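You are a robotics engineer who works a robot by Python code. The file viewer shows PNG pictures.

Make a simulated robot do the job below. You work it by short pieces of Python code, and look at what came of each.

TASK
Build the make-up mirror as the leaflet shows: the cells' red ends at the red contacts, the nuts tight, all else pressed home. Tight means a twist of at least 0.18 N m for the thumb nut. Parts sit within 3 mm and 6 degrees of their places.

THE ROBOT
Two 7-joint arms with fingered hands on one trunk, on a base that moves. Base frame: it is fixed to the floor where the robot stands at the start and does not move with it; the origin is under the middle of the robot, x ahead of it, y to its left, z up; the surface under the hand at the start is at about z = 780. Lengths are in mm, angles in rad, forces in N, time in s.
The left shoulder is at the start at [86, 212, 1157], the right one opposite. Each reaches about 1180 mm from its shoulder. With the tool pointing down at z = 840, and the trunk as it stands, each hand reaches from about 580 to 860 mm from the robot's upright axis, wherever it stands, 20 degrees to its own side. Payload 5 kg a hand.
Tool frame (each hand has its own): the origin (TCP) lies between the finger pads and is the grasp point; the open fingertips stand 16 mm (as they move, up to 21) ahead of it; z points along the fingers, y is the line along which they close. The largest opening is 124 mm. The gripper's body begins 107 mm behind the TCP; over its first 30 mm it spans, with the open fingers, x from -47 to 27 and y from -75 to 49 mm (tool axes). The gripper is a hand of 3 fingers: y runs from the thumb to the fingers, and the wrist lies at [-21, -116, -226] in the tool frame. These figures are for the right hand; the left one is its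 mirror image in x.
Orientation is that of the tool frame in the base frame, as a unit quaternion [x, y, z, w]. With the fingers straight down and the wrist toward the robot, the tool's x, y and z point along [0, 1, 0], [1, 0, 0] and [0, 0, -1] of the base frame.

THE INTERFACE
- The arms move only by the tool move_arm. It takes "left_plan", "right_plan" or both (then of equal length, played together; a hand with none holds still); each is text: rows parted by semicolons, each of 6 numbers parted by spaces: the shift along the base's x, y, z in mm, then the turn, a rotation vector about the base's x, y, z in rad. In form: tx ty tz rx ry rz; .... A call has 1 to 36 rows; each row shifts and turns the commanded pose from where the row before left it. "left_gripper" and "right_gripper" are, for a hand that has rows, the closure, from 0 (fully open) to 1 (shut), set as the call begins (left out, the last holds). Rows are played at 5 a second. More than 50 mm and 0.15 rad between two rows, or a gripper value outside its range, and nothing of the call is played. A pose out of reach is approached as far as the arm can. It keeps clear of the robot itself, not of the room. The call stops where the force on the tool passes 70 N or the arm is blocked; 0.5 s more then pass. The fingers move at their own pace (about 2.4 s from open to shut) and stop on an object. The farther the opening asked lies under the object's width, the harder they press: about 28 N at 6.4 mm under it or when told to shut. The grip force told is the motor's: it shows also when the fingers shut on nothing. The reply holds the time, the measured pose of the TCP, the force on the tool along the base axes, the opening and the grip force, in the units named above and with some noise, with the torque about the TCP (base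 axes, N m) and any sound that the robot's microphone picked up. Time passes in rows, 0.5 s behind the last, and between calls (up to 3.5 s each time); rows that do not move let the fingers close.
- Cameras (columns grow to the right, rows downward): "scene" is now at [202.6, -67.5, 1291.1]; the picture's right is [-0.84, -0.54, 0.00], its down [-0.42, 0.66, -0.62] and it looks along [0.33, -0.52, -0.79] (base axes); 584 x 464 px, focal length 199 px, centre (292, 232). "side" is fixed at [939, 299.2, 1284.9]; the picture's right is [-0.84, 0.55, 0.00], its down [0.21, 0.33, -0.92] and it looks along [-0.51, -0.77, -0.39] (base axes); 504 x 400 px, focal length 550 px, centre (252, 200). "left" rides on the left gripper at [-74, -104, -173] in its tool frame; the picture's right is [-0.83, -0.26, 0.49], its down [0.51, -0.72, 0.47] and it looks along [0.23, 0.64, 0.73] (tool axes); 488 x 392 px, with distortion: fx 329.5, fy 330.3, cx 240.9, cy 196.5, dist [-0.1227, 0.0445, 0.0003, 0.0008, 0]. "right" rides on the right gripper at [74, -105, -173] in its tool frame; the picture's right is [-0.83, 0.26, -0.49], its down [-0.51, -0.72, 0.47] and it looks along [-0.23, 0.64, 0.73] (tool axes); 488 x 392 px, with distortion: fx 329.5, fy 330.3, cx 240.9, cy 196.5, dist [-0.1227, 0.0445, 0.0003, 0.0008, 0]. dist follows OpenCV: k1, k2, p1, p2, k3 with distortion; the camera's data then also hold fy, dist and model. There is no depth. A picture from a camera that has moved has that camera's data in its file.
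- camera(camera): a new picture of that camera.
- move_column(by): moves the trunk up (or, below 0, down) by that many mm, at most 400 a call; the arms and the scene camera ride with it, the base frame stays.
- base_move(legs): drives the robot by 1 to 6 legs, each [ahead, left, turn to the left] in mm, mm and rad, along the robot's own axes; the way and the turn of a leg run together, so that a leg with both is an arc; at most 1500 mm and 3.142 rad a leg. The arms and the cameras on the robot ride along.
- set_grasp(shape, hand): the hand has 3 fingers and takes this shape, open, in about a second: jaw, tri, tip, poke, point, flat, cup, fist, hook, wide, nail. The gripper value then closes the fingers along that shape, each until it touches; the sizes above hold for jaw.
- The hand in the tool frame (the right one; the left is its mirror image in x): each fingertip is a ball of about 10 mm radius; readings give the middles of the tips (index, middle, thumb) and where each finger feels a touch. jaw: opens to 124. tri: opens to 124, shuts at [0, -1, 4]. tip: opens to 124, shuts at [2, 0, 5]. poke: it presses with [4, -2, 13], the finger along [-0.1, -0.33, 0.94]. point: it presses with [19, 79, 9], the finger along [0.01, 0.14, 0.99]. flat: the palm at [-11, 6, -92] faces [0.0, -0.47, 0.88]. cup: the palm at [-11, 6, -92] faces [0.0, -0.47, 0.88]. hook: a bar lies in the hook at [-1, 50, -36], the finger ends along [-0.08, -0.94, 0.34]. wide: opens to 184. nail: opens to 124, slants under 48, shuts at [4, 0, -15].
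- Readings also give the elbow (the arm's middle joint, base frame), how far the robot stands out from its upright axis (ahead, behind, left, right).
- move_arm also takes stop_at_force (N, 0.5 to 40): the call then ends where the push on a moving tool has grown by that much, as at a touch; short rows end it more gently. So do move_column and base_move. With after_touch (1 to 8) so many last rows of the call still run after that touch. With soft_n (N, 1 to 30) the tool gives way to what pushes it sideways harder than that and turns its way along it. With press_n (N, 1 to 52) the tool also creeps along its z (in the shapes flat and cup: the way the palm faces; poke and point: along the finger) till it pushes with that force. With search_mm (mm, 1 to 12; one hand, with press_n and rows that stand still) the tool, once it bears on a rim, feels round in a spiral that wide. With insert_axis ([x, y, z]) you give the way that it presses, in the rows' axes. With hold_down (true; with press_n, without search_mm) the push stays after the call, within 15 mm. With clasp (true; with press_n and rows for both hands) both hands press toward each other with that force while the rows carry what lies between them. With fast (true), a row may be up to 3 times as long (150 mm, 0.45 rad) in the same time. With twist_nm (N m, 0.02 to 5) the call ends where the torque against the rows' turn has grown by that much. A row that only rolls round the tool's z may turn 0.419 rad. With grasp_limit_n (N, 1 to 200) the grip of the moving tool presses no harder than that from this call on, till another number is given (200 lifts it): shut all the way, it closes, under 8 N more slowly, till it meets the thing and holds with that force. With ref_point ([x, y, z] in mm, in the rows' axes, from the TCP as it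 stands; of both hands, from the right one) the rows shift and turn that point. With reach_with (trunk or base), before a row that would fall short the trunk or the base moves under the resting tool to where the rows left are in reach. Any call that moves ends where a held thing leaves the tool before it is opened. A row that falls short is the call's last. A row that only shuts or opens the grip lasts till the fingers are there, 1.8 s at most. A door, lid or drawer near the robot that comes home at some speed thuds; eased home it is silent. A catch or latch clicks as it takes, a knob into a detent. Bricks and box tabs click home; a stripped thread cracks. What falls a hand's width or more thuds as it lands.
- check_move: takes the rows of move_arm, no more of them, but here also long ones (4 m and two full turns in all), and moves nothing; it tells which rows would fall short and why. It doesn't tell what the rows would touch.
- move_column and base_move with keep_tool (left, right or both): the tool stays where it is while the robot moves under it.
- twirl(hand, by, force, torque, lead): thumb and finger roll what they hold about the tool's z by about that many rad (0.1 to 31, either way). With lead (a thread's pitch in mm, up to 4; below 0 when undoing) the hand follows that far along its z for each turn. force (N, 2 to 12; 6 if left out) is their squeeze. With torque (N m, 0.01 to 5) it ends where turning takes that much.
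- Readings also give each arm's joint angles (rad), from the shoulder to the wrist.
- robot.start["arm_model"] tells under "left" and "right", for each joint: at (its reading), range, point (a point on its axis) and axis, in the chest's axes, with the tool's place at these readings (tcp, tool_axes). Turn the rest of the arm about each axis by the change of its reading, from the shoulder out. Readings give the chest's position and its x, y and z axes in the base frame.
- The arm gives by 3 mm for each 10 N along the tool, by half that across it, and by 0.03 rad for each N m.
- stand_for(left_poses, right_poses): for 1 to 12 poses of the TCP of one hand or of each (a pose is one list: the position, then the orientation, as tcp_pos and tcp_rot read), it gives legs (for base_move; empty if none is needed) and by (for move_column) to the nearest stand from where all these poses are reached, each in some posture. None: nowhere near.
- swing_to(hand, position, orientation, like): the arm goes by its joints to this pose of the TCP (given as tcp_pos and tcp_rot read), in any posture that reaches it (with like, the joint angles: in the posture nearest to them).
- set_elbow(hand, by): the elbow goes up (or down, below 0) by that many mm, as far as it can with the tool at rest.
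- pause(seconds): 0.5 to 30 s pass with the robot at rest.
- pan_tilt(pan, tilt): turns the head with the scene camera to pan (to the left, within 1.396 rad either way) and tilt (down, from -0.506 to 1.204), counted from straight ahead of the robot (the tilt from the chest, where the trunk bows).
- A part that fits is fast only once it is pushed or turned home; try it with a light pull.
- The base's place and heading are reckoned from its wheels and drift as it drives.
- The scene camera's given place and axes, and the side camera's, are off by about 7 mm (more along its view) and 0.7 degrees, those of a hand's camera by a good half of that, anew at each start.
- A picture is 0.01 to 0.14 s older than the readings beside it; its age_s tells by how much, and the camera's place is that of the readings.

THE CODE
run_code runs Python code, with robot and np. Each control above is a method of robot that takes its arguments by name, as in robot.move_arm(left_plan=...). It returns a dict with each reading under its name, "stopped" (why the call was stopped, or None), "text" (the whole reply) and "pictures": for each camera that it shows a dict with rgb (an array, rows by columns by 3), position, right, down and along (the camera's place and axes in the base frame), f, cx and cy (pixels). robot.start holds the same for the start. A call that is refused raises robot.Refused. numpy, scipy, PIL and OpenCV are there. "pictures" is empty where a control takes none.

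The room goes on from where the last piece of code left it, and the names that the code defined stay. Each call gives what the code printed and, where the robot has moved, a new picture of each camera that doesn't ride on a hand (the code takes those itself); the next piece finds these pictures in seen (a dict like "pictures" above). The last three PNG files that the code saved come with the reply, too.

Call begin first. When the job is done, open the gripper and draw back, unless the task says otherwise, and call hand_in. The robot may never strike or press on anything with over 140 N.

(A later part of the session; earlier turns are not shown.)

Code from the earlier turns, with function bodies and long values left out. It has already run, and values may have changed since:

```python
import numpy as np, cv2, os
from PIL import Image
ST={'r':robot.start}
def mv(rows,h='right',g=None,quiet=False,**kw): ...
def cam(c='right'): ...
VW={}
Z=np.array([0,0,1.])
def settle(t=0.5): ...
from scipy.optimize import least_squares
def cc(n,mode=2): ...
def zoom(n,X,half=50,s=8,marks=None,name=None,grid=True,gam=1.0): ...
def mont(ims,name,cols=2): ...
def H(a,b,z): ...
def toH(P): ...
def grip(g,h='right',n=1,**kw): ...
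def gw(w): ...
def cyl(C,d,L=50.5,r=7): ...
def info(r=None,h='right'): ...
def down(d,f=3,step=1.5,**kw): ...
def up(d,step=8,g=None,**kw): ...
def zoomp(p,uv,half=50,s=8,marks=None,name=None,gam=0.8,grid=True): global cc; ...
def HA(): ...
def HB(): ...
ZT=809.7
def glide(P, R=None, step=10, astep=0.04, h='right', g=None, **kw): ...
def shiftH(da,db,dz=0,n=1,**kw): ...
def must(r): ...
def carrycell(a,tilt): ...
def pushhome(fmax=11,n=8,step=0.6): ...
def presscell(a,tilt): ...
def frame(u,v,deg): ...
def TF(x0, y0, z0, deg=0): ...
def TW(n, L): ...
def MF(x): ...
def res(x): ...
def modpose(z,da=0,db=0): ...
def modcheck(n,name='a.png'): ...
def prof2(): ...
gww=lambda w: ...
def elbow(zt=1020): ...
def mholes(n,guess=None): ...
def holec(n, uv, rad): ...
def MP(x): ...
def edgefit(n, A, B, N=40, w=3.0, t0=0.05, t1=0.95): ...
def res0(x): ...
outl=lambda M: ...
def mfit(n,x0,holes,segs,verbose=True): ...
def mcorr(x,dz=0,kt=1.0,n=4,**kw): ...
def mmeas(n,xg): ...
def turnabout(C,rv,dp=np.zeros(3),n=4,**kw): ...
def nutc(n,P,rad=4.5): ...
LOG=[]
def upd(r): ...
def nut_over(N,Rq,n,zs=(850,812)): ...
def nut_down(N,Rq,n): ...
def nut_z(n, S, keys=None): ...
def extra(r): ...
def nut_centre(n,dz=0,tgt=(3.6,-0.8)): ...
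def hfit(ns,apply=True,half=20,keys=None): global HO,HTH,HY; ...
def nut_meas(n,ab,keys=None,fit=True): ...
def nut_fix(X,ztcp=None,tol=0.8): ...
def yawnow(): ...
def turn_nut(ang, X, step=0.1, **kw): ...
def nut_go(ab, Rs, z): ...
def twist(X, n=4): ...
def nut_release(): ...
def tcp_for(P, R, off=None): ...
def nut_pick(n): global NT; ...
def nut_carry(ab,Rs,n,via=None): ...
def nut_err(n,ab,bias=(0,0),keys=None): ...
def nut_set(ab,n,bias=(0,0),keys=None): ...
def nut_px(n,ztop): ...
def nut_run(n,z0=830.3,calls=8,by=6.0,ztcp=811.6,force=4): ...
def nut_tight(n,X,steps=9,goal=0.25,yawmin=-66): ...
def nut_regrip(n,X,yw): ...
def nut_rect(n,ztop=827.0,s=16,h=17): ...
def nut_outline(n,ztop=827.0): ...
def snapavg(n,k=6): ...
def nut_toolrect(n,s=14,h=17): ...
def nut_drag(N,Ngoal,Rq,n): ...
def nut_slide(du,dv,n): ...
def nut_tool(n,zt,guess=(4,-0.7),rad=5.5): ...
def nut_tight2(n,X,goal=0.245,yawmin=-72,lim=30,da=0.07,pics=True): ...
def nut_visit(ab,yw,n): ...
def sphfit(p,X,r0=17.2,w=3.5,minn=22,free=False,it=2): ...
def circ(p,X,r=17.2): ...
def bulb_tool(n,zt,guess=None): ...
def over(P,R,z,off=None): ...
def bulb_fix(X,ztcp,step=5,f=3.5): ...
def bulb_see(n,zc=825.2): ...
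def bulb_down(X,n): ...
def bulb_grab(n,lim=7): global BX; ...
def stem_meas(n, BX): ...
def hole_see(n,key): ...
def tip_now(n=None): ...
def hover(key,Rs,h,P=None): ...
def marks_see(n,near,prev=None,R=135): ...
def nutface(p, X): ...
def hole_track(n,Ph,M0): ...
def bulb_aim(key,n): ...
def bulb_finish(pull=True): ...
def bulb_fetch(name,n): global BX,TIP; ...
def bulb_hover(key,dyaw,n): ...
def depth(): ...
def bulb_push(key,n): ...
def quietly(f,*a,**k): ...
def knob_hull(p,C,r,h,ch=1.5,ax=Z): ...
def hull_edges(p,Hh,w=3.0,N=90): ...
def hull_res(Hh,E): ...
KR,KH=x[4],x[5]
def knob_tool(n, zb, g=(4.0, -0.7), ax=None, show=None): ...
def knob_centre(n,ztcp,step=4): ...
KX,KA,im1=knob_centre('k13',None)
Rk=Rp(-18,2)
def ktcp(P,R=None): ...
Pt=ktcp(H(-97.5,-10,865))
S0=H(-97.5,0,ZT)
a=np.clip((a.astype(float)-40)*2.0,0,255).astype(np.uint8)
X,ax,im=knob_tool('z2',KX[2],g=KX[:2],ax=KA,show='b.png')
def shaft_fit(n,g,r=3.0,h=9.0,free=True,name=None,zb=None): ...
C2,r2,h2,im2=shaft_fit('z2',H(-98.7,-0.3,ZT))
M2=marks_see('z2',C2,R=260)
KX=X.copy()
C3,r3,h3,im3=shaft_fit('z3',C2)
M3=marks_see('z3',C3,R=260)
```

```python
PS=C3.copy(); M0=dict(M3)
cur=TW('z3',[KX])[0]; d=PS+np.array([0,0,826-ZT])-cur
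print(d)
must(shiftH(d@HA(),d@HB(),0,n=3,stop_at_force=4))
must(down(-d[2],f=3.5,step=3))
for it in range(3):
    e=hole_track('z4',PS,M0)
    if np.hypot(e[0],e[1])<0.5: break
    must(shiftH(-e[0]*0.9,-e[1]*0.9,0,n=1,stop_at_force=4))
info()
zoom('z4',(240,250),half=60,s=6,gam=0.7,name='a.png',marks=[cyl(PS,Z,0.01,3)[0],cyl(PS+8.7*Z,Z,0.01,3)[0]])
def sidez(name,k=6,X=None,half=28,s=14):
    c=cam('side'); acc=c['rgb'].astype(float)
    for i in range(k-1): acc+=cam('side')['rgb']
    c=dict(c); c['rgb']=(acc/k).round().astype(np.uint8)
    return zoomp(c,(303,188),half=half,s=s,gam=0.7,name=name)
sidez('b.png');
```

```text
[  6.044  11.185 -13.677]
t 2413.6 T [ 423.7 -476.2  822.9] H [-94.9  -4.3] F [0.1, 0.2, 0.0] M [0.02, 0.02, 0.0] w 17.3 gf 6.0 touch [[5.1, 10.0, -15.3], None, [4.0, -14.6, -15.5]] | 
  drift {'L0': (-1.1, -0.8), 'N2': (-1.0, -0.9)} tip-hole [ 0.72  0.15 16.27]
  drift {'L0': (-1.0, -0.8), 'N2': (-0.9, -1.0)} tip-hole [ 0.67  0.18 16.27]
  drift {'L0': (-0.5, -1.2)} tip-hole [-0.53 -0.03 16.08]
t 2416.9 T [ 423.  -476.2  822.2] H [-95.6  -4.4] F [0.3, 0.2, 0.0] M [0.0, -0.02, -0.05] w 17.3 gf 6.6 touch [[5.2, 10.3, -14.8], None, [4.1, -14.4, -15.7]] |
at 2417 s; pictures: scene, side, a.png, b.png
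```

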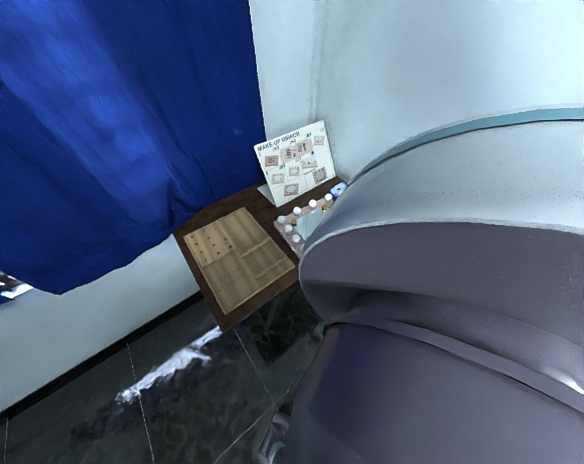

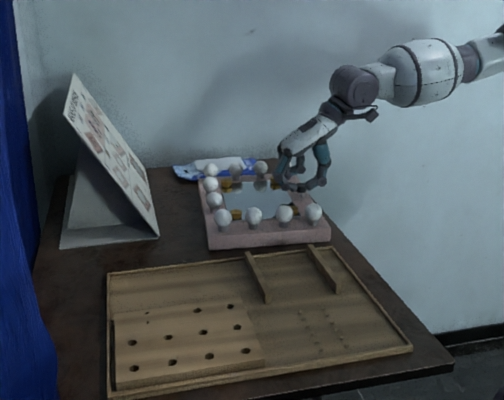

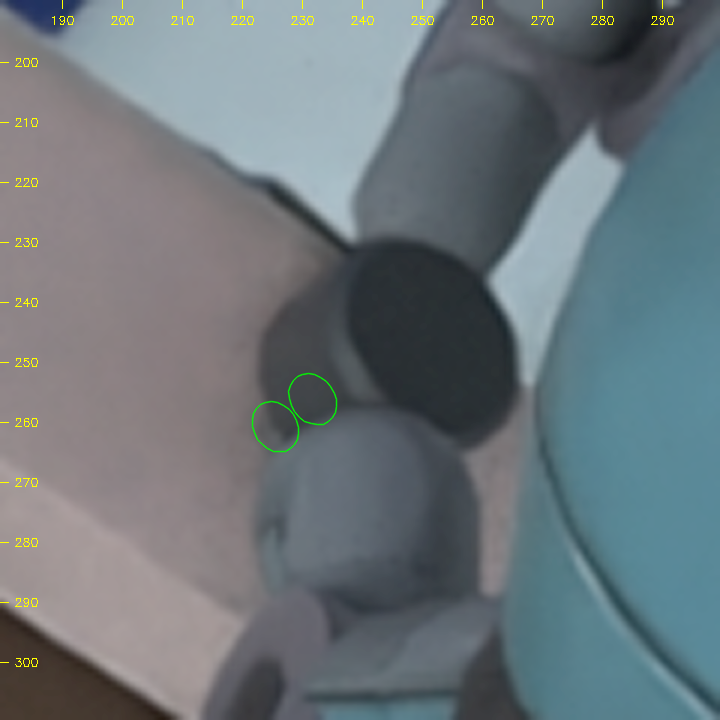

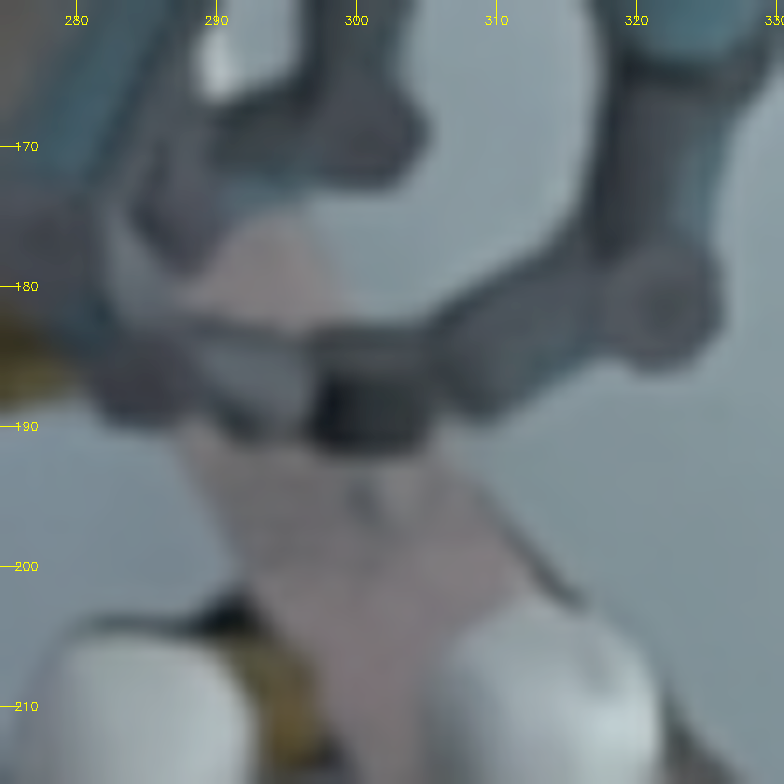

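```python
r=down(5,f=3,step=1.0)
e=hole_track('z5',PS,M0)
r=down(8,f=3,step=0.5); print(r['stopped'])
settle(); info()
e=hole_track('z6',PS,M0)
X,ax,im=knob_tool('z6',KX[2],g=KX[:2],ax=KA,show='a.png')
sidez('b.png');
```

```text
t 2418.3 T [ 423.2 -475.3  818.5] H [-95.5  -3.5] F [0.1, -0.4, -0.3] M [0.02, 0.0, -0.01] w 17.3 gf 6.0 touch [[4.6, 9.9, -14.9], None, [4.1, -13.8, -16.6]] | 
  drift {'L0': (0.4, 0.1), 'N2': (1.0, -0.3)} tip-hole [-1.24 -0.05 11.96]
t 2422.3 T [ 423.3 -475.3  809.8] H [-95.4  -3.4] F [0.2, 0.7, 0.3] M [0.01, 0.0, 0.01] w 16.9 gf 6.4 touch [[4.3, 8.9, -15.2], None, [3.2, -14.9, -16.0]] | 
None
t 2422.8 T [ 423.3 -475.3  809.8] H [-95.4  -3.4] F [-0.02, 0.51, 0.01] M [0.0, -0.01, -0.01] w 16.9 gf 5.9 touch [[5.0, 9.2, -15.1], None, [3.6, -13.9, -16.4]] | 
  drift {'L0': (-0.6, -1.1), 'N2': (-0.9, -1.2)} tip-hole [0.2  0.98 2.69]
  knob bottom in tool [ 5.4 -2.6 -3.4] edges 33 med 0.3
at 2423 s; pictures: scene, side, a.png, b.png
```

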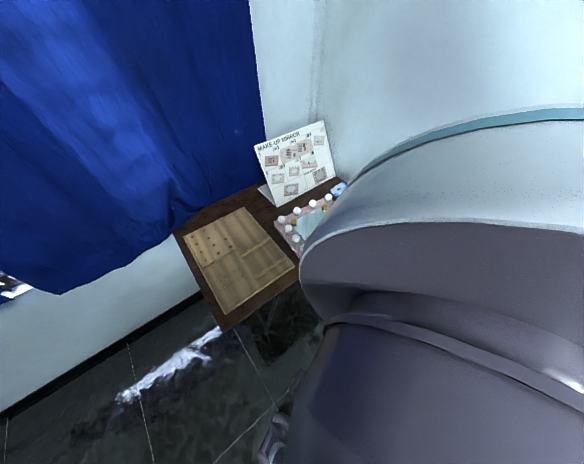

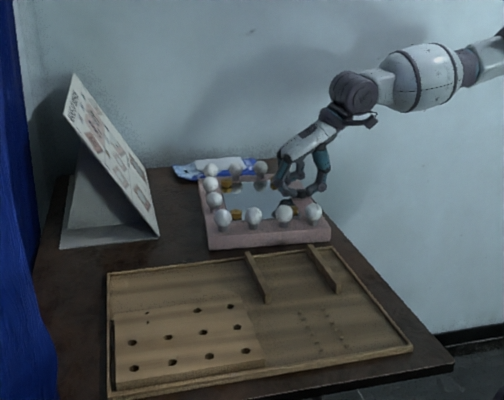

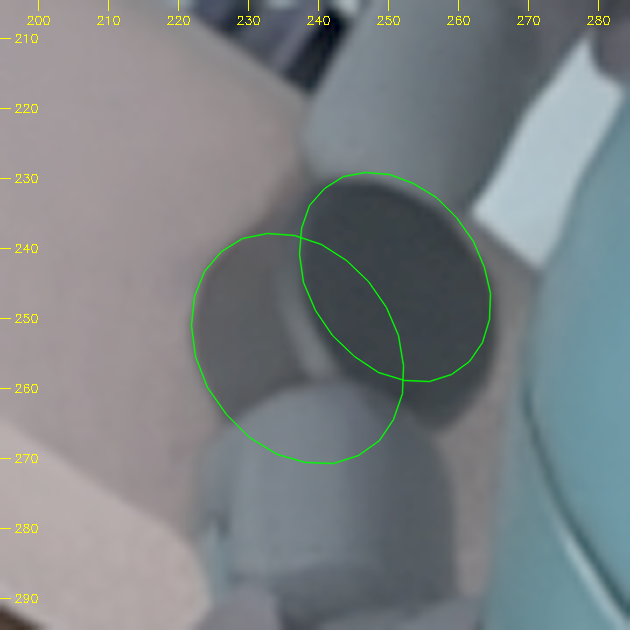

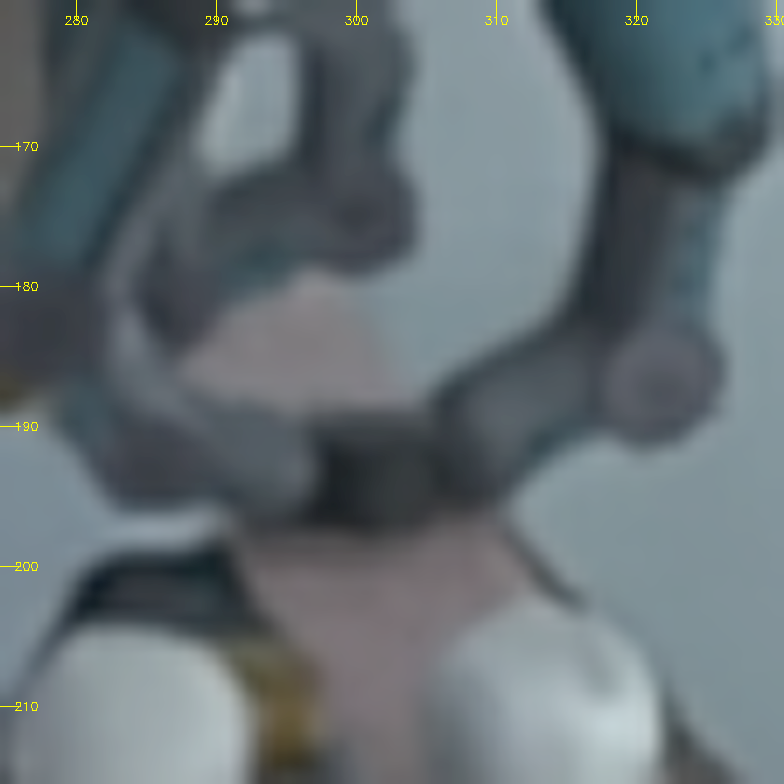

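```python
r=down(5,f=3,step=0.4); print(r['stopped']); print(r['text'][-900:])
settle(); info()
e=hole_track('z7',PS,M0)
X,ax,im=knob_tool('z7',KX[2],g=KX[:2],ax=KA,show='a.png')
sidez('b.png');
```

```text
>> 2425.6 heard: snap
t 2425.6 T [ 421.5 -476.8  808. ] H [-97.1  -5.1] F [-0.8, -0.7, 0.8] M [0.01, 0.02, -0.02] w 13.2 gf 5.3 touch [[1.5, 9.2, -9.0], None, [1.0, -14.2, -6.3]] | heard: snap / stopped in row 9 (right hand): the force on the tool changed by as much as was asked; the commanded pose now lies on the row's line, as far along as the tool got
stopped in row 9 (right hand): the force on the tool changed by as much as was asked; the commanded pose now lies on the row's line, as far along as the tool got
, 0.013]
right_ft_force: [-0.8, -0.7, 0.8]
right_moment: [0.01, 0.02, -0.02]
right_grip_width: 13.2
right_grip_force: 5.3
right_shape: nail
right_fingertips: [[5.5, 15.2, -13.7], [-13.7, -2.0, -71.2], [3.4, -21.0, -16.1]]
right_touch: [[1.5, 9.2, -9.0], -, [1.0, -14.2, -6.3]]
right_joint angles: [-0.785, 0.482, 0.695, 2.159, 0.74, -0.766, 0.143]
right_elbow: [-309.1, -454.2, 1110.5]
right joints allow a turn about the tool's z of: [1.396, -3.84]
trunk travel left (down, up): [-543.0, 21.0]
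robot x, y, heading: [-1.8, 1.9, -0.001]
stands out: [543.0, 387.0, 771.0, 637.0]
chest position: [1.8, -0.0, 1363.7]
chest axes: [[0.9792, 0.0, -0.2028], [0.0, 1.0, -0.0001], [0.2028, 0.0001, 0.9792]]
head pan, tilt: [-1.0, 0.906]
heard: snap
stopped in row 9 (right hand): the force on the tool changed by as much as was asked; the commanded pose now lies on the row's line, as far along as the tool got
t 2426.1 T [ 421.6 -476.9  808. ] H [-96.9  -5.1] F [-0.7, 0.84, 1.79] M [0.01, 0.03, -0.02] w 13.2 gf 5.5 touch [[1.9, 9.0, -8.0], None, [1.2, -14.1, -5.8]] | 
  drift {'L0': (-1.0, -1.5), 'N2': (-1.1, -1.6)} tip-hole [-0.75  0.09  1.54]
  knob bottom in tool [ 5.9 -2.6 -3.4] edges 35 med 0.2
at 2427 s; pictures: scene, side, a.png, b.png
```

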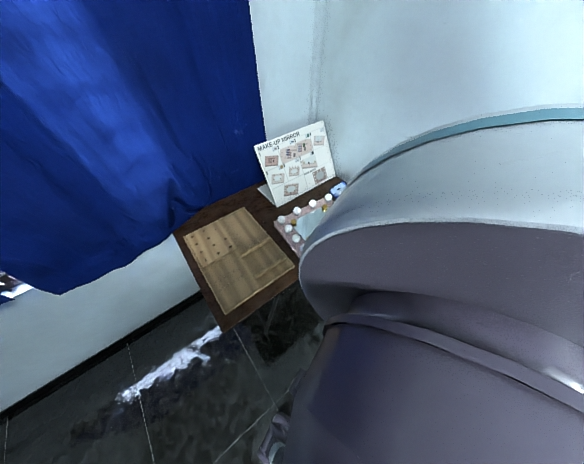

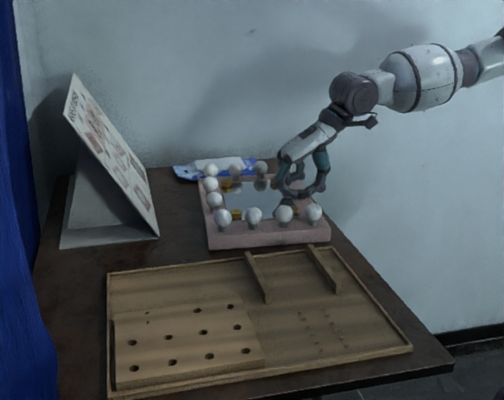

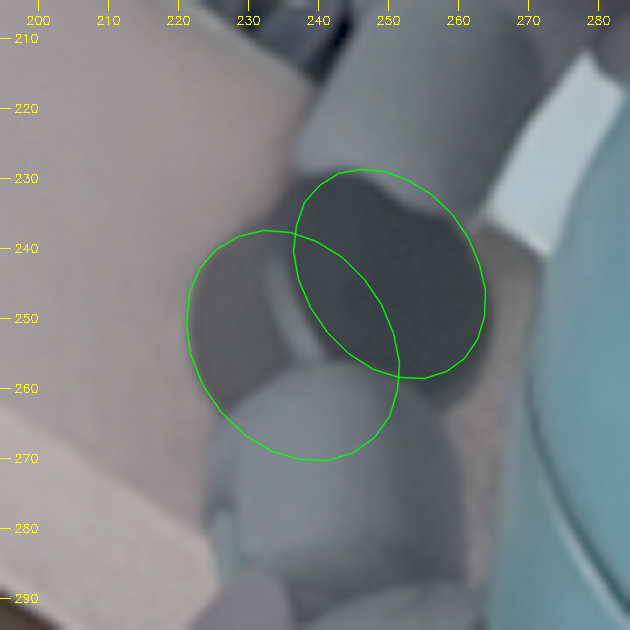

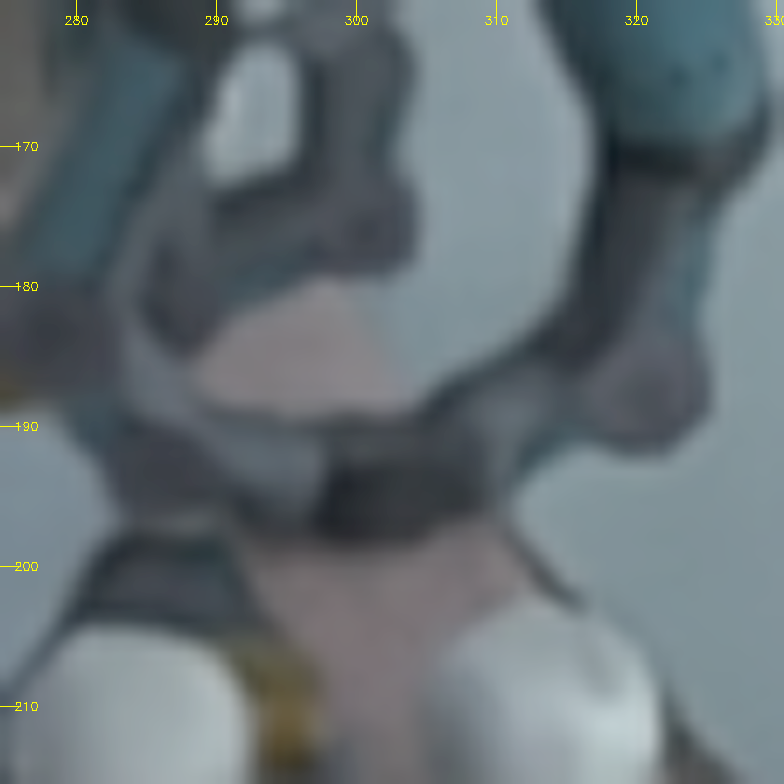

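```python
grip(gw(36),n=3,grasp_limit_n=200); info()
must(up(10,step=2.5,stop_at_force=4))
must(up(35,step=10))
settle(); snapavg('z8',6)
M8=marks_see('z8',PS,M0); ks=[k for k in M8 if k in M0]; d8=np.mean([M8[k]-M0[k] for k in ks],0); print(ks,d8)
Ck=PS+d8
zoom('z8',Ck+8*Z,half=40,s=9,gam=0.7,name='a.png',marks=[cyl(Ck,Z,0.01,KR)[0],cyl(Ck+KH*Z,Z,0.01,KR-1.5)[0]])
sidez('b.png');
zoom('z8',(244,196),half=196,s=2,gam=0.8,name='c.png');
```

```text
t 2428.4 T [ 422.5 -475.8  809.9] H [-96.1  -4. ] F [-2.2, 0.78, 2.33] M [0.05, -0.09, -0.02] w 36.5 gf 0.2 touch None | 
t 2429.7 T [ 422.9 -476.8  817.3] H [-95.7  -5. ] F [-0.5, -0.1, 0.0] M [-0.02, 0.0, 0.01] w 35.9 gf 0.2 touch None | 
t 2430.9 T [ 422.3 -475.9  852.6] H [-96.3  -4.1] F [-0.5, -0.9, 0.1] M [0.01, -0.04, 0.01] w 35.9 gf 0.1 touch None | 
['L0', 'N2'] [-0.638 -0.297  0.   ]
at 2431 s; pictures: scene, side, a.png, b.png, c.png
```

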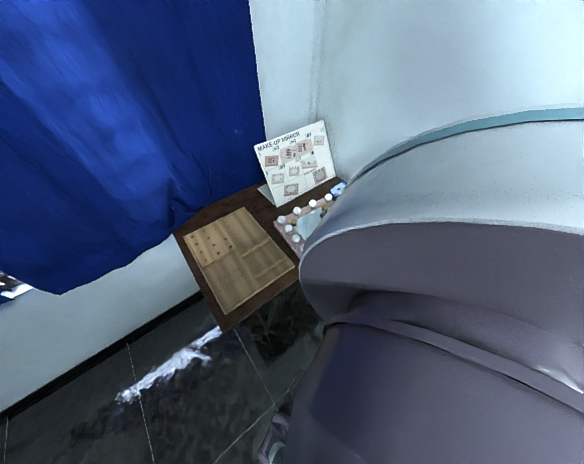

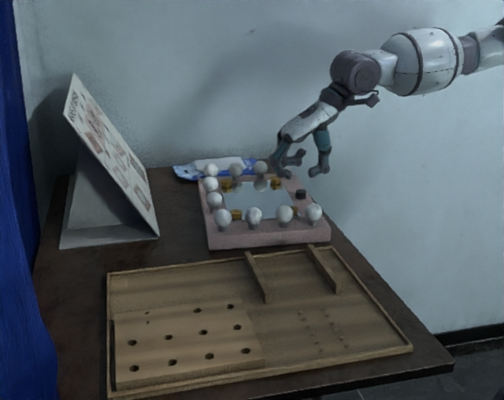

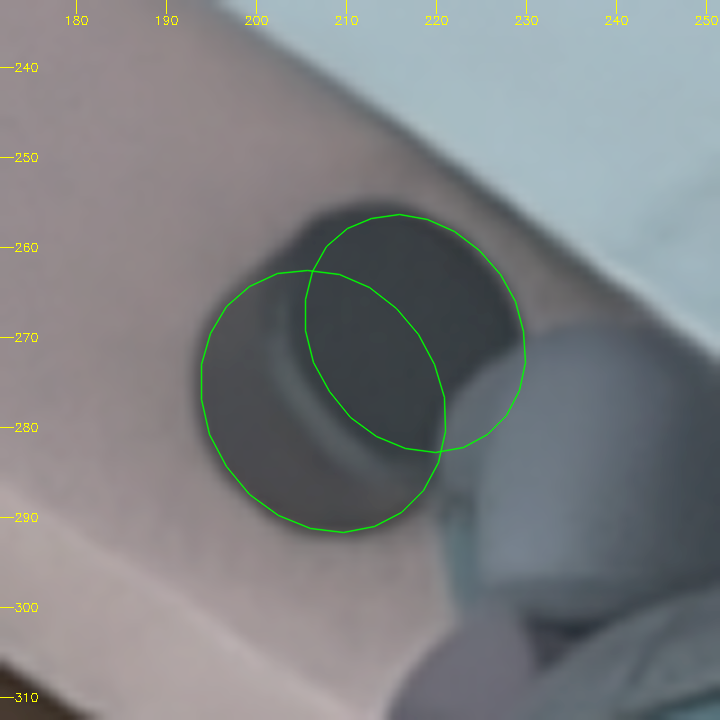

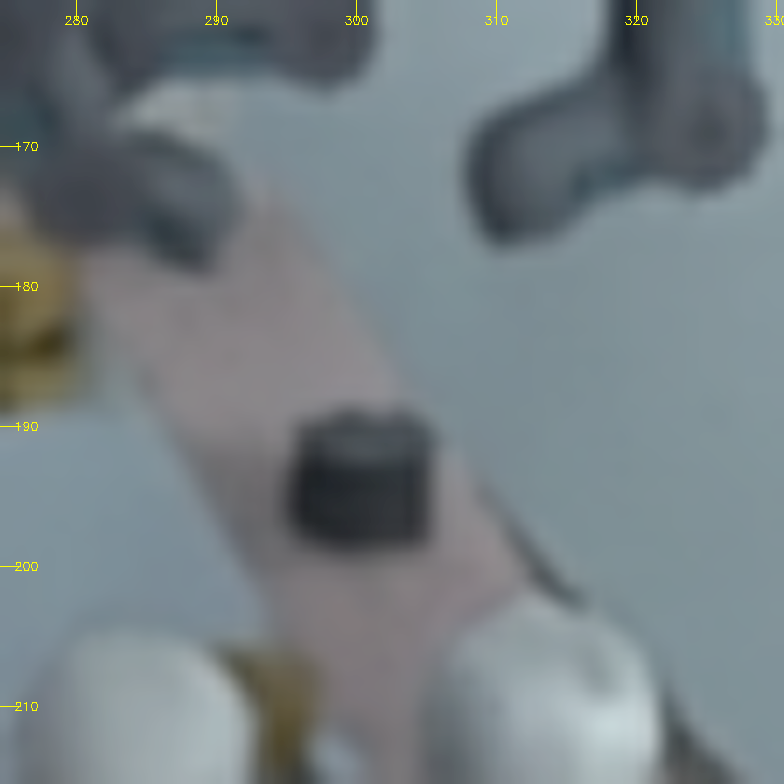

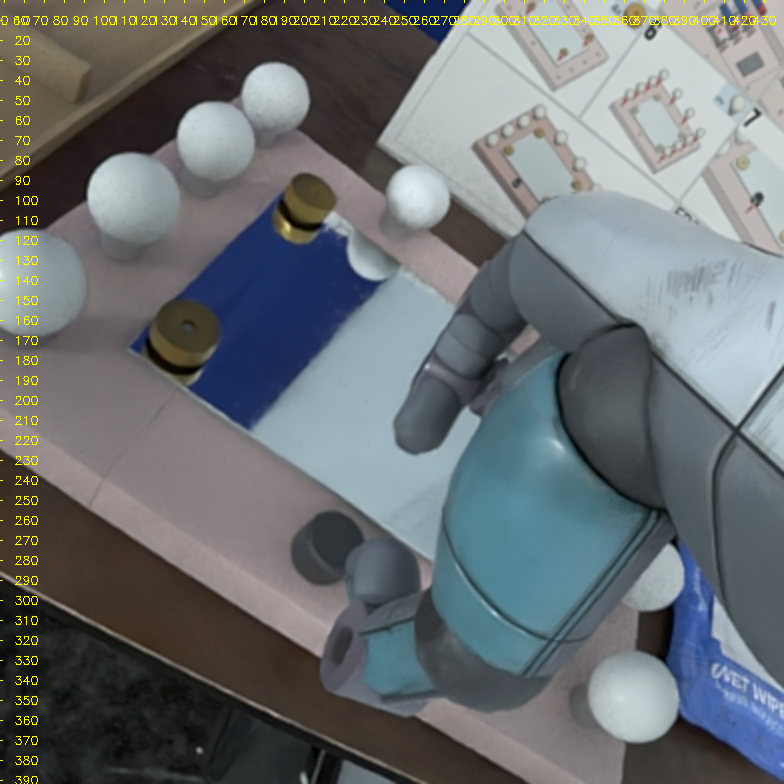

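```python
grip(1.0,n=10,grasp_limit_n=12); info()
print(ST['r']['right_fingertips'])
Pk=tcp_for(np.r_[Ck[:2],835],Rk)
must(glide(Pk,Rk,step=5,stop_at_force=4))
settle(); snapavg('z9',3)
tips=np.array(ST['r']['right_fingertips']); mid=(tips[0]+tips[2])/2
print(mid, toH(TW('z9',[mid])[0]), toH(Ck))
zoom('z9',(240,250),half=60,s=6,gam=0.7,name='a.png');
sidez('b.png');
```

```text
t 2434.9 T [ 422.4 -475.7  852.4] H [-96.3  -3.9] F [0.11, -0.17, -0.07] M [0.02, -0.01, 0.01] w 0.1 gf 12.0 touch None | 
[[6.6, 5.4, -15.3], [-13.5, -3.1, -70.7], [3.4, -8.6, -17.4]]
t 2436.6 T [ 422.  -474.5  834.1] H [-96.7  -2.7] F [-0.6, 0.2, -0.5] M [-0.01, -0.02, 0.03] w 0.1 gf 12.0 touch None | 
[  5.    -1.6  -16.35] [-99.122   1.509 851.108] [-98.436   0.524 809.7  ]
at 2437 s; pictures: scene, side, a.png, b.png
```

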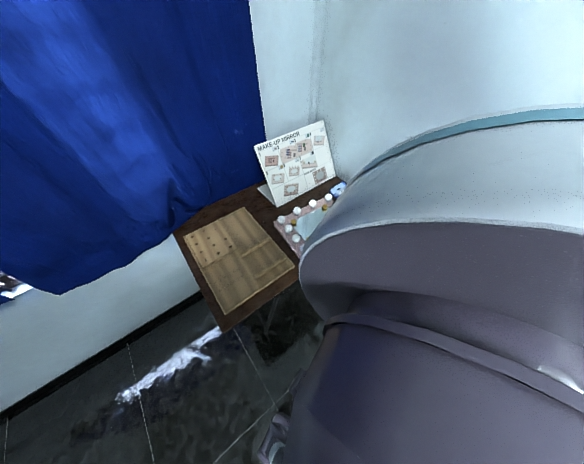

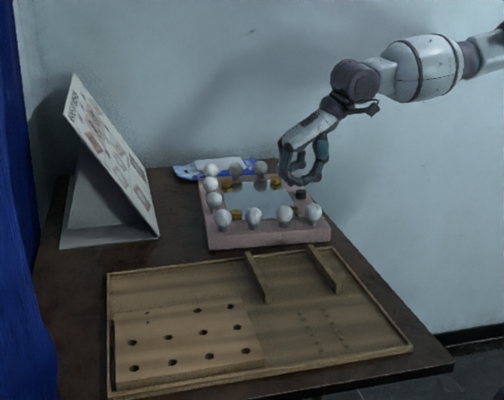

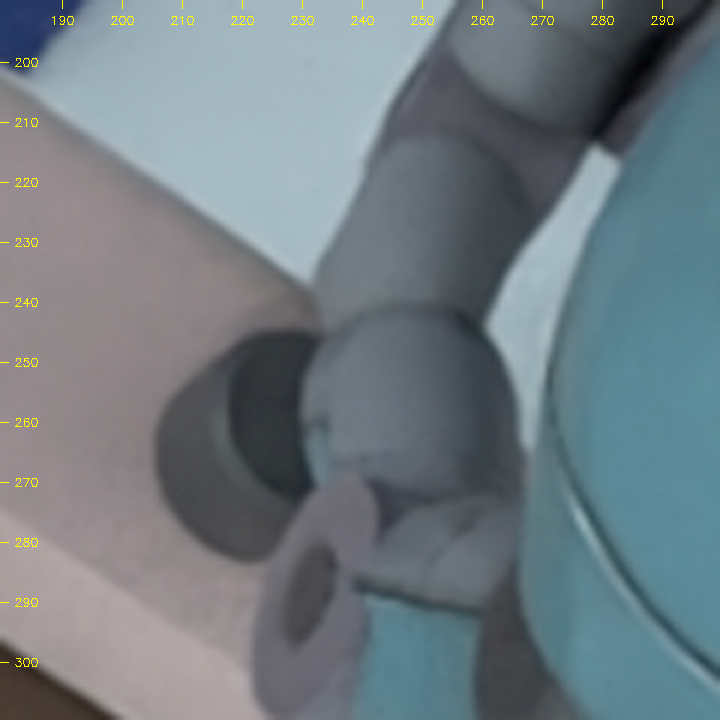

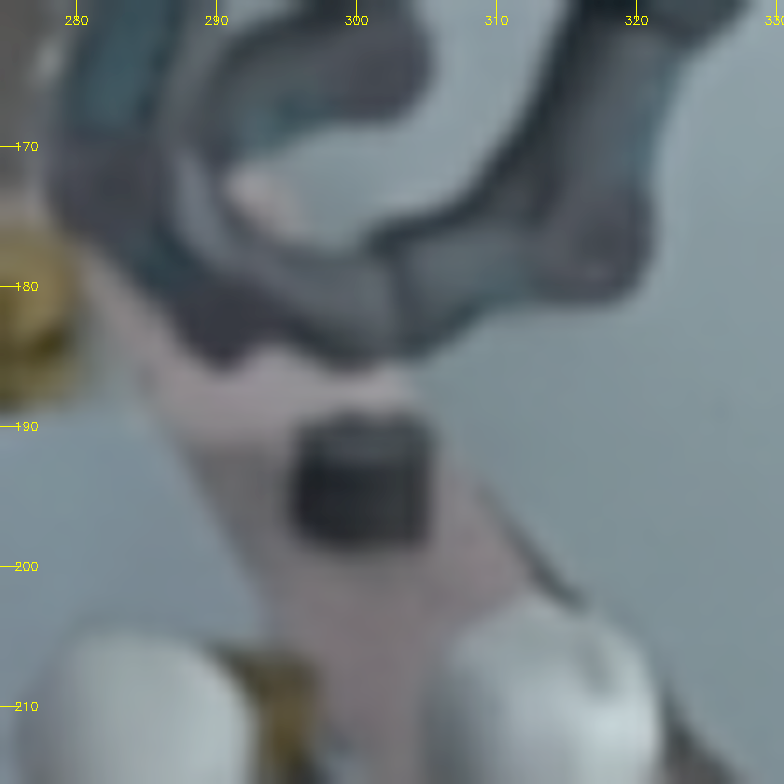

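```python
r=down(16,f=3,step=0.8); print(r['stopped'])
sidez('a.png')
h=pushhome(fmax=12,n=6,step=0.5); print('heard',h)
sidez('b.png')
must(up(12,step=3))
must(up(25,step=10))
sidez('c.png'); print(LOG)
```

```text
t 2441.6 T [ 421.9 -475.3  822.2] H [-96.8  -3.5] F [-0.3, 0.2, 1.3] M [0.0, 0.02, 0.01] w 0.1 gf 12.1 touch None | stopped in row 20 (right hand): the force on the tool changed by as much as was asked; the commanded pose now lies on the row's line, as far along as the tool got
stopped in row 20 (right hand): the force on the tool changed by as much as was asked; the commanded pose now lies on the row's line, as far along as the tool got
t 2442.6 T [ 421.5 -474.5  820.7] H [-97.2  -2.7] F [0.51, -0.69, 5.1] M [0.04, 0.05, 0.04] w 0.1 gf 11.9 touch None | 
t 2443.7 T [ 421.5 -474.5  820.6] H [-97.2  -2.7] F [-0.1, -0.62, 7.35] M [0.05, -0.02, -0.02] w 0.1 gf 12.1 touch None | 
t 2444.8 T [ 421.6 -474.5  820.4] H [-97.1  -2.8] F [-1.09, -0.79, 9.33] M [0.04, 0.03, -0.01] w 0.1 gf 12.5 touch None | 
t 2445.9 T [ 421.7 -474.5  820.3] H [-97.   -2.7] F [-1.24, -1.09, 11.63] M [0.11, 0.0, 0.0] w 0.1 gf 12.0 touch None | 
t 2447.0 T [ 421.7 -475.6  821.3] H [-97.   -3.8] F [-2.74, 0.79, 13.58] M [0.05, -0.01, 0.03] w 0.1 gf 11.7 touch None | 
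heard False
t 2448.3 T [ 421.4 -475.1  827.5] H [-97.3  -3.4] F [0.0, 0.8, -0.1] M [0.03, -0.02, 0.06] w 0.1 gf 11.7 touch None | 
t 2449.4 T [ 421.3 -475.2  850.8] H [-97.4  -3.4] F [0.6, -0.6, 0.1] M [-0.03, 0.05, 0.02] w 0.1 gf 11.7 touch None | 
[(1760.0, 'heard: snap'), (1828.1, 'heard: snap'), (1895.5, 'heard: snap'), (1956.3, 'heard: snap'), (2016.1, 'heard: snap'), (2082.1, 'heard: snap'), (2141.1, 'heard: snap'), (2202.3, 'heard: snap'), (2264.2, 'heard: snap'), (2326.0, 'heard: snap'), (2425.6, 'heard: snap')]
at 2449 s; pictures: scene, side, a.png, b.png, c.png
```

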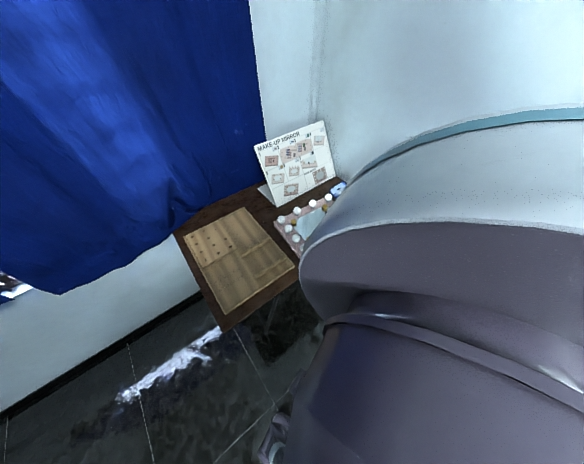

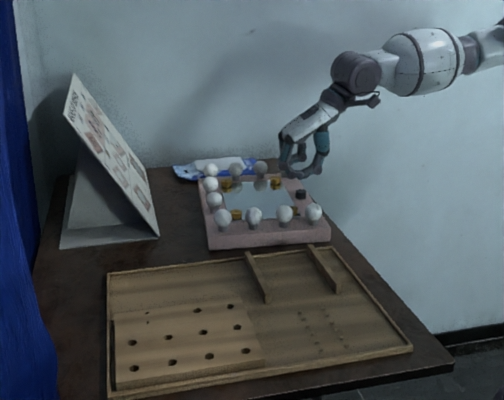

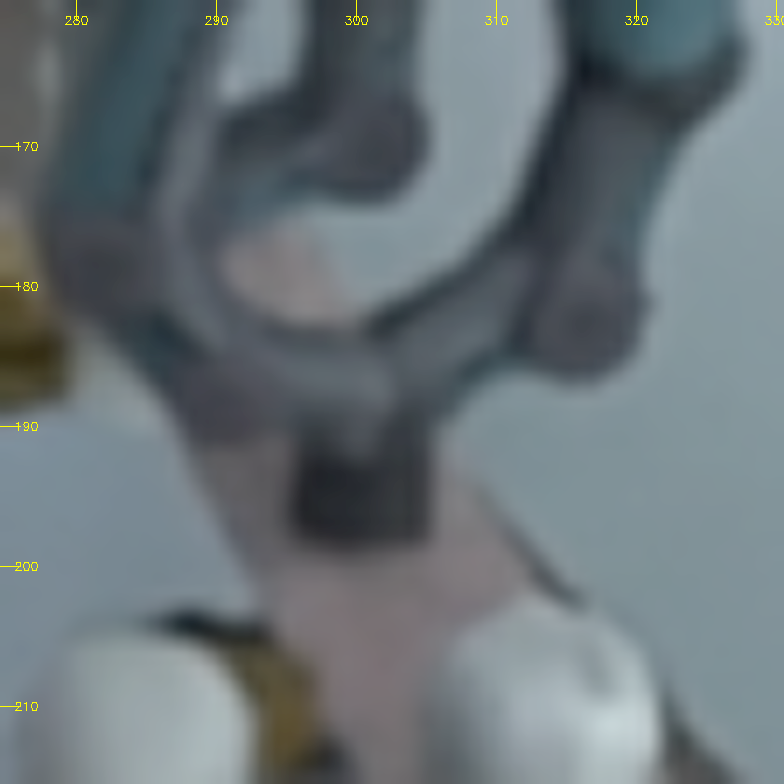

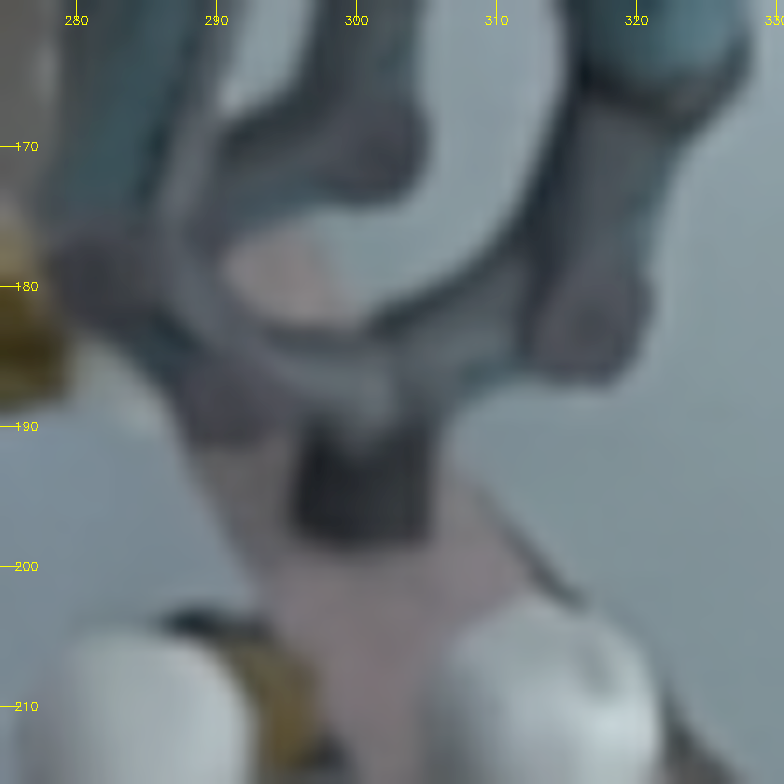

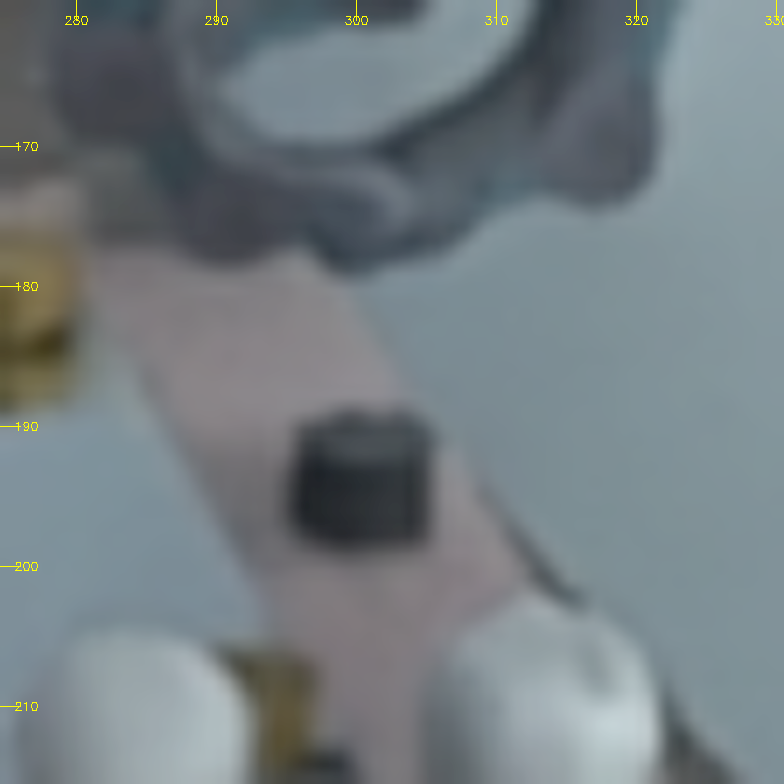

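```python
grip(gw(34),n=5,grasp_limit_n=200); info()
Pk=tcp_for(np.r_[Ck[:2],815],Rk)
must(glide(np.r_[Pk[:2],832],Rk,step=6,stop_at_force=4))
r=down(17,f=3,step=1.5); must(r)
grip(1.0,n=14,grasp_limit_n=2); info()
sidez('a.png')
for i in range(5):
    r=mv([[0,0,0.6,0,0,0]]*2+[[0]*6]*3,quiet=True); info()
    if r['right_mean force'][2]<-1.5: break
sidez('b.png')
grip(gw(38),n=4,grasp_limit_n=200); info()
must(up(12,step=3,stop_at_force=4)); must(up(40,step=12))
sidez('c.png');
```

```text
t 2451.1 T [ 421.4 -475.   850.6] H [-97.3  -3.3] F [0.07, -0.04, 0.0] M [-0.02, -0.01, 0.0] w 34.4 gf 0.1 touch None | 
t 2452.7 T [ 421.4 -476.4  832.1] H [-97.2  -4.7] F [-0.7, -0.3, -0.1] M [0.0, -0.01, 0.0] w 34.5 gf 0.0 touch None | 
t 2455.5 T [ 422.5 -474.2  815.4] H [-96.3  -2.4] F [0.6, 0.3, 0.6] M [0.02, 0.01, 0.03] w 34.5 gf 0.1 touch None | 
t 2459.3 T [ 422.9 -474.3  815.8] H [-95.8  -2.4] F [1.25, -0.32, 0.6] M [-0.03, 0.0, 0.03] w 17.0 gf 2.0 touch [[4.3, 10.4, -9.9], None, [3.2, -14.2, -11.4]] | 
t 2460.4 T [ 422.1 -475.1  817. ] H [-96.6  -3.3] F [1.26, -0.7, 0.41] M [0.02, 0.01, 0.02] w 16.6 gf 2.0 touch [[4.1, 10.0, -8.6], None, [2.9, -13.6, -9.6]] | 
t 2461.5 T [ 422.  -475.2  817.8] H [-96.7  -3.5] F [0.67, -0.29, 0.07] M [-0.01, -0.02, -0.04] w 16.1 gf 2.4 touch [[3.0, 9.7, -6.1], None, [2.4, -14.0, -5.7]] | 
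t 2462.6 T [ 421.2 -475.5  817.3] H [-97.4  -3.8] F [1.97, -1.39, 0.34] M [0.0, -0.02, -0.01] w 14.4 gf 2.2 touch [[2.4, 10.4, -5.4], None, None] | 
t 2463.7 T [ 421.1 -475.4  817.8] H [-97.6  -3.7] F [0.99, -1.94, -0.61] M [-0.01, 0.0, -0.02] w 14.3 gf 2.0 touch [[2.9, 9.9, -4.7], None, None] | 
t 2465.0 T [ 421.6 -475.3  820.4] H [-97.1  -3.5] F [1.62, -1.76, -0.84] M [0.0, 0.03, 0.01] w 14.1 gf 1.9 touch [[2.2, 10.9, -4.4], None, None] | stopped in row 5 (right hand): the held thing left the tool; the commanded pose is now the measured one
t 2468.2 T [ 421.1 -475.1  820.7] H [-97.6  -3.4] F [0.46, -0.13, -0.33] M [0.01, 0.01, 0.02] w 37.6 gf 0.0 touch None | 
t 2469.4 T [ 422.3 -475.2  833.7] H [-96.4  -3.4] F [-0.1, -0.3, -0.1] M [0.01, 0.01, -0.06] w 37.6 gf 0.0 touch None | 
t 2470.6 T [ 422.3 -474.   872.8] H [-96.5  -2.2] F [0.6, 0.4, 0.8] M [-0.01, -0.02, 0.01] w 37.6 gf 0.0 touch None |
at 2471 s; pictures: scene, side, a.png, b.png, c.png
```

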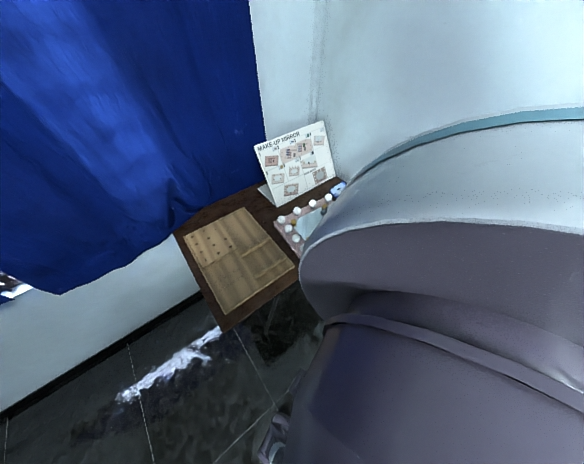

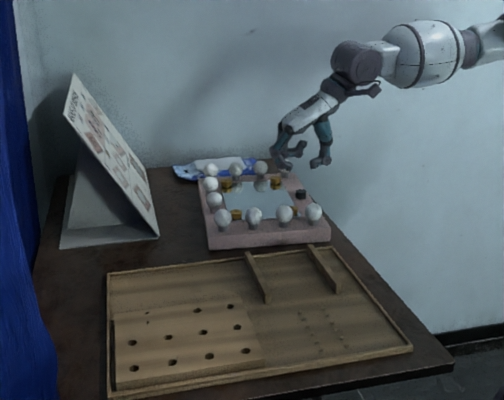

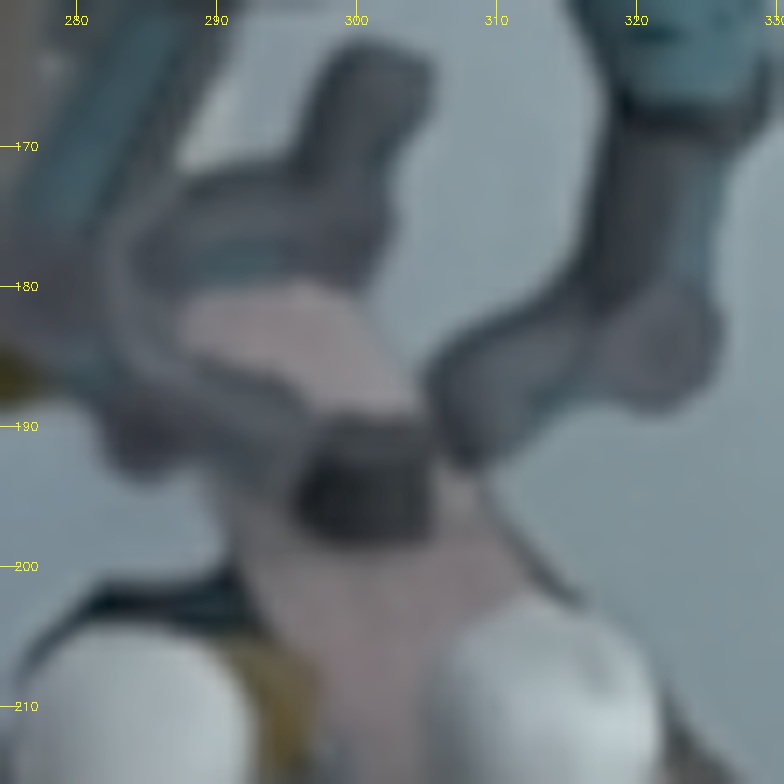

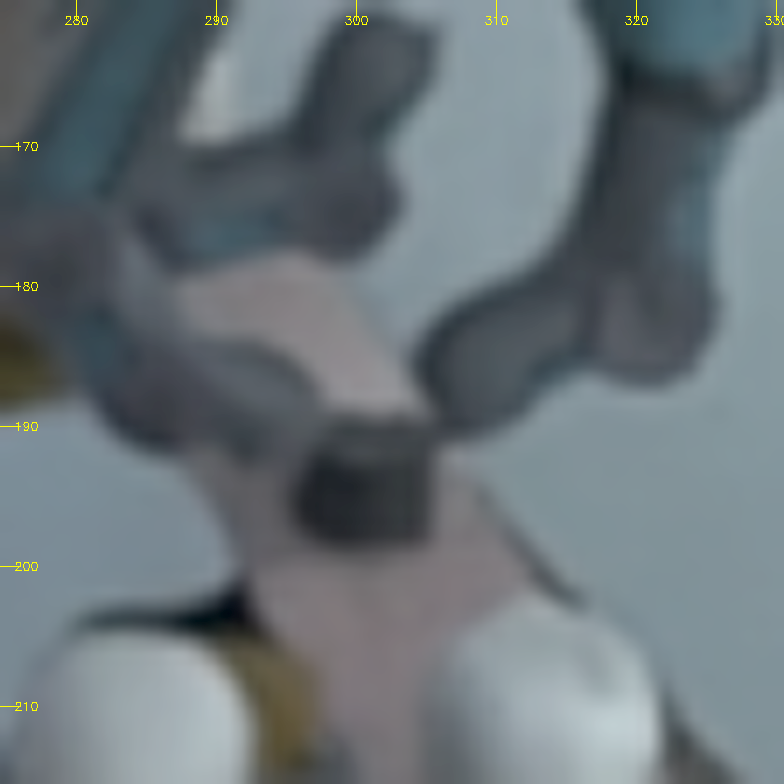

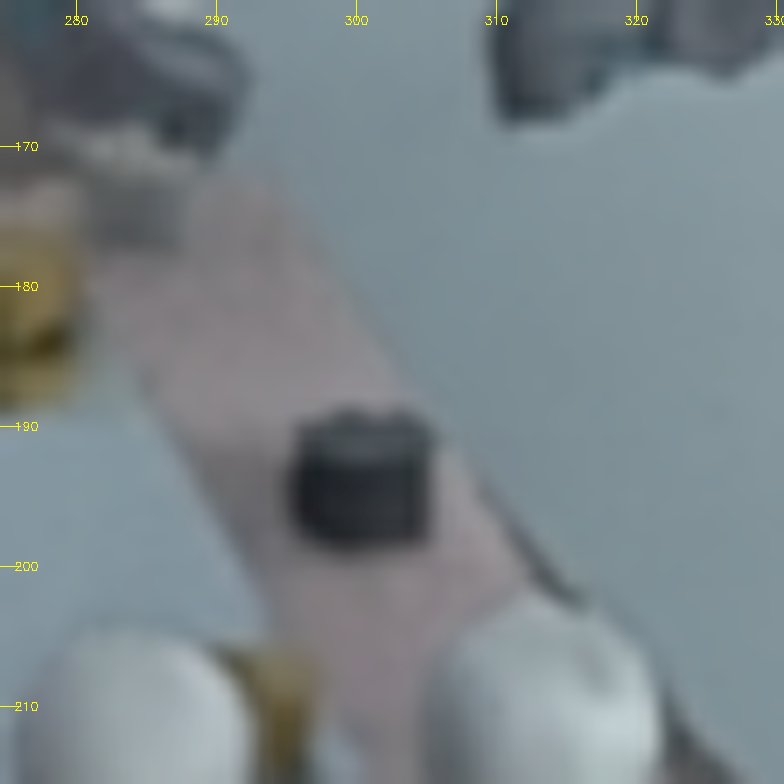

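```python
must(up(60,step=15))
must(glide(H(-70,-60,985),Rk,step=15,stop_at_force=8))
grip(0.0,n=8); settle(); snapavg('fin',6)
Image.fromarray((255*(VW['fin']['rgb']/255.)**0.8).astype(np.uint8)).resize((1220,980),Image.BICUBIC).save('a.png')
M=marks_see('fin',H(0,0,ZT),R=400); print({k:toH(v).round(1) for k,v in M.items()})
c=cam('side'); acc=c['rgb'].astype(float)
for i in range(5): acc+=cam('side')['rgb']
c=dict(c); c['rgb']=(acc/6).round().astype(np.uint8)
zoomp(c,(262,200),half=90,s=5,gam=0.7,name='b.png',grid=False);
```

```text
t 2471.9 T [ 422.8 -473.9  932.4] H [-96.   -2.1] F [-0.2, 0.0, 0.5] M [0.03, 0.01, 0.0] w 37.7 gf 0.0 touch None | 
t 2475.7 T [ 443.7 -535.   983.7] H [-70.9 -61.6] F [0.0, 0.4, 0.0] M [0.01, 0.01, -0.01] w 37.7 gf 0.1 touch None | 
{'L1': array([-31.2, 135.9, 835.7]), 'L2': array([ 29.6, 134.7, 835.7]), 'L3': array([ 89.2, 134.3, 835.7]), 'B1': array([ 97.3,  44.1, 835.7]), 'B2': array([ 96.6, -45.9, 835.7]), 'N2': array([-58.7,  88.9, 826.5]), 'N3': array([-59.5, -89.4, 826.5])}
at 2486 s; pictures: scene, side, a.png, b.png
```

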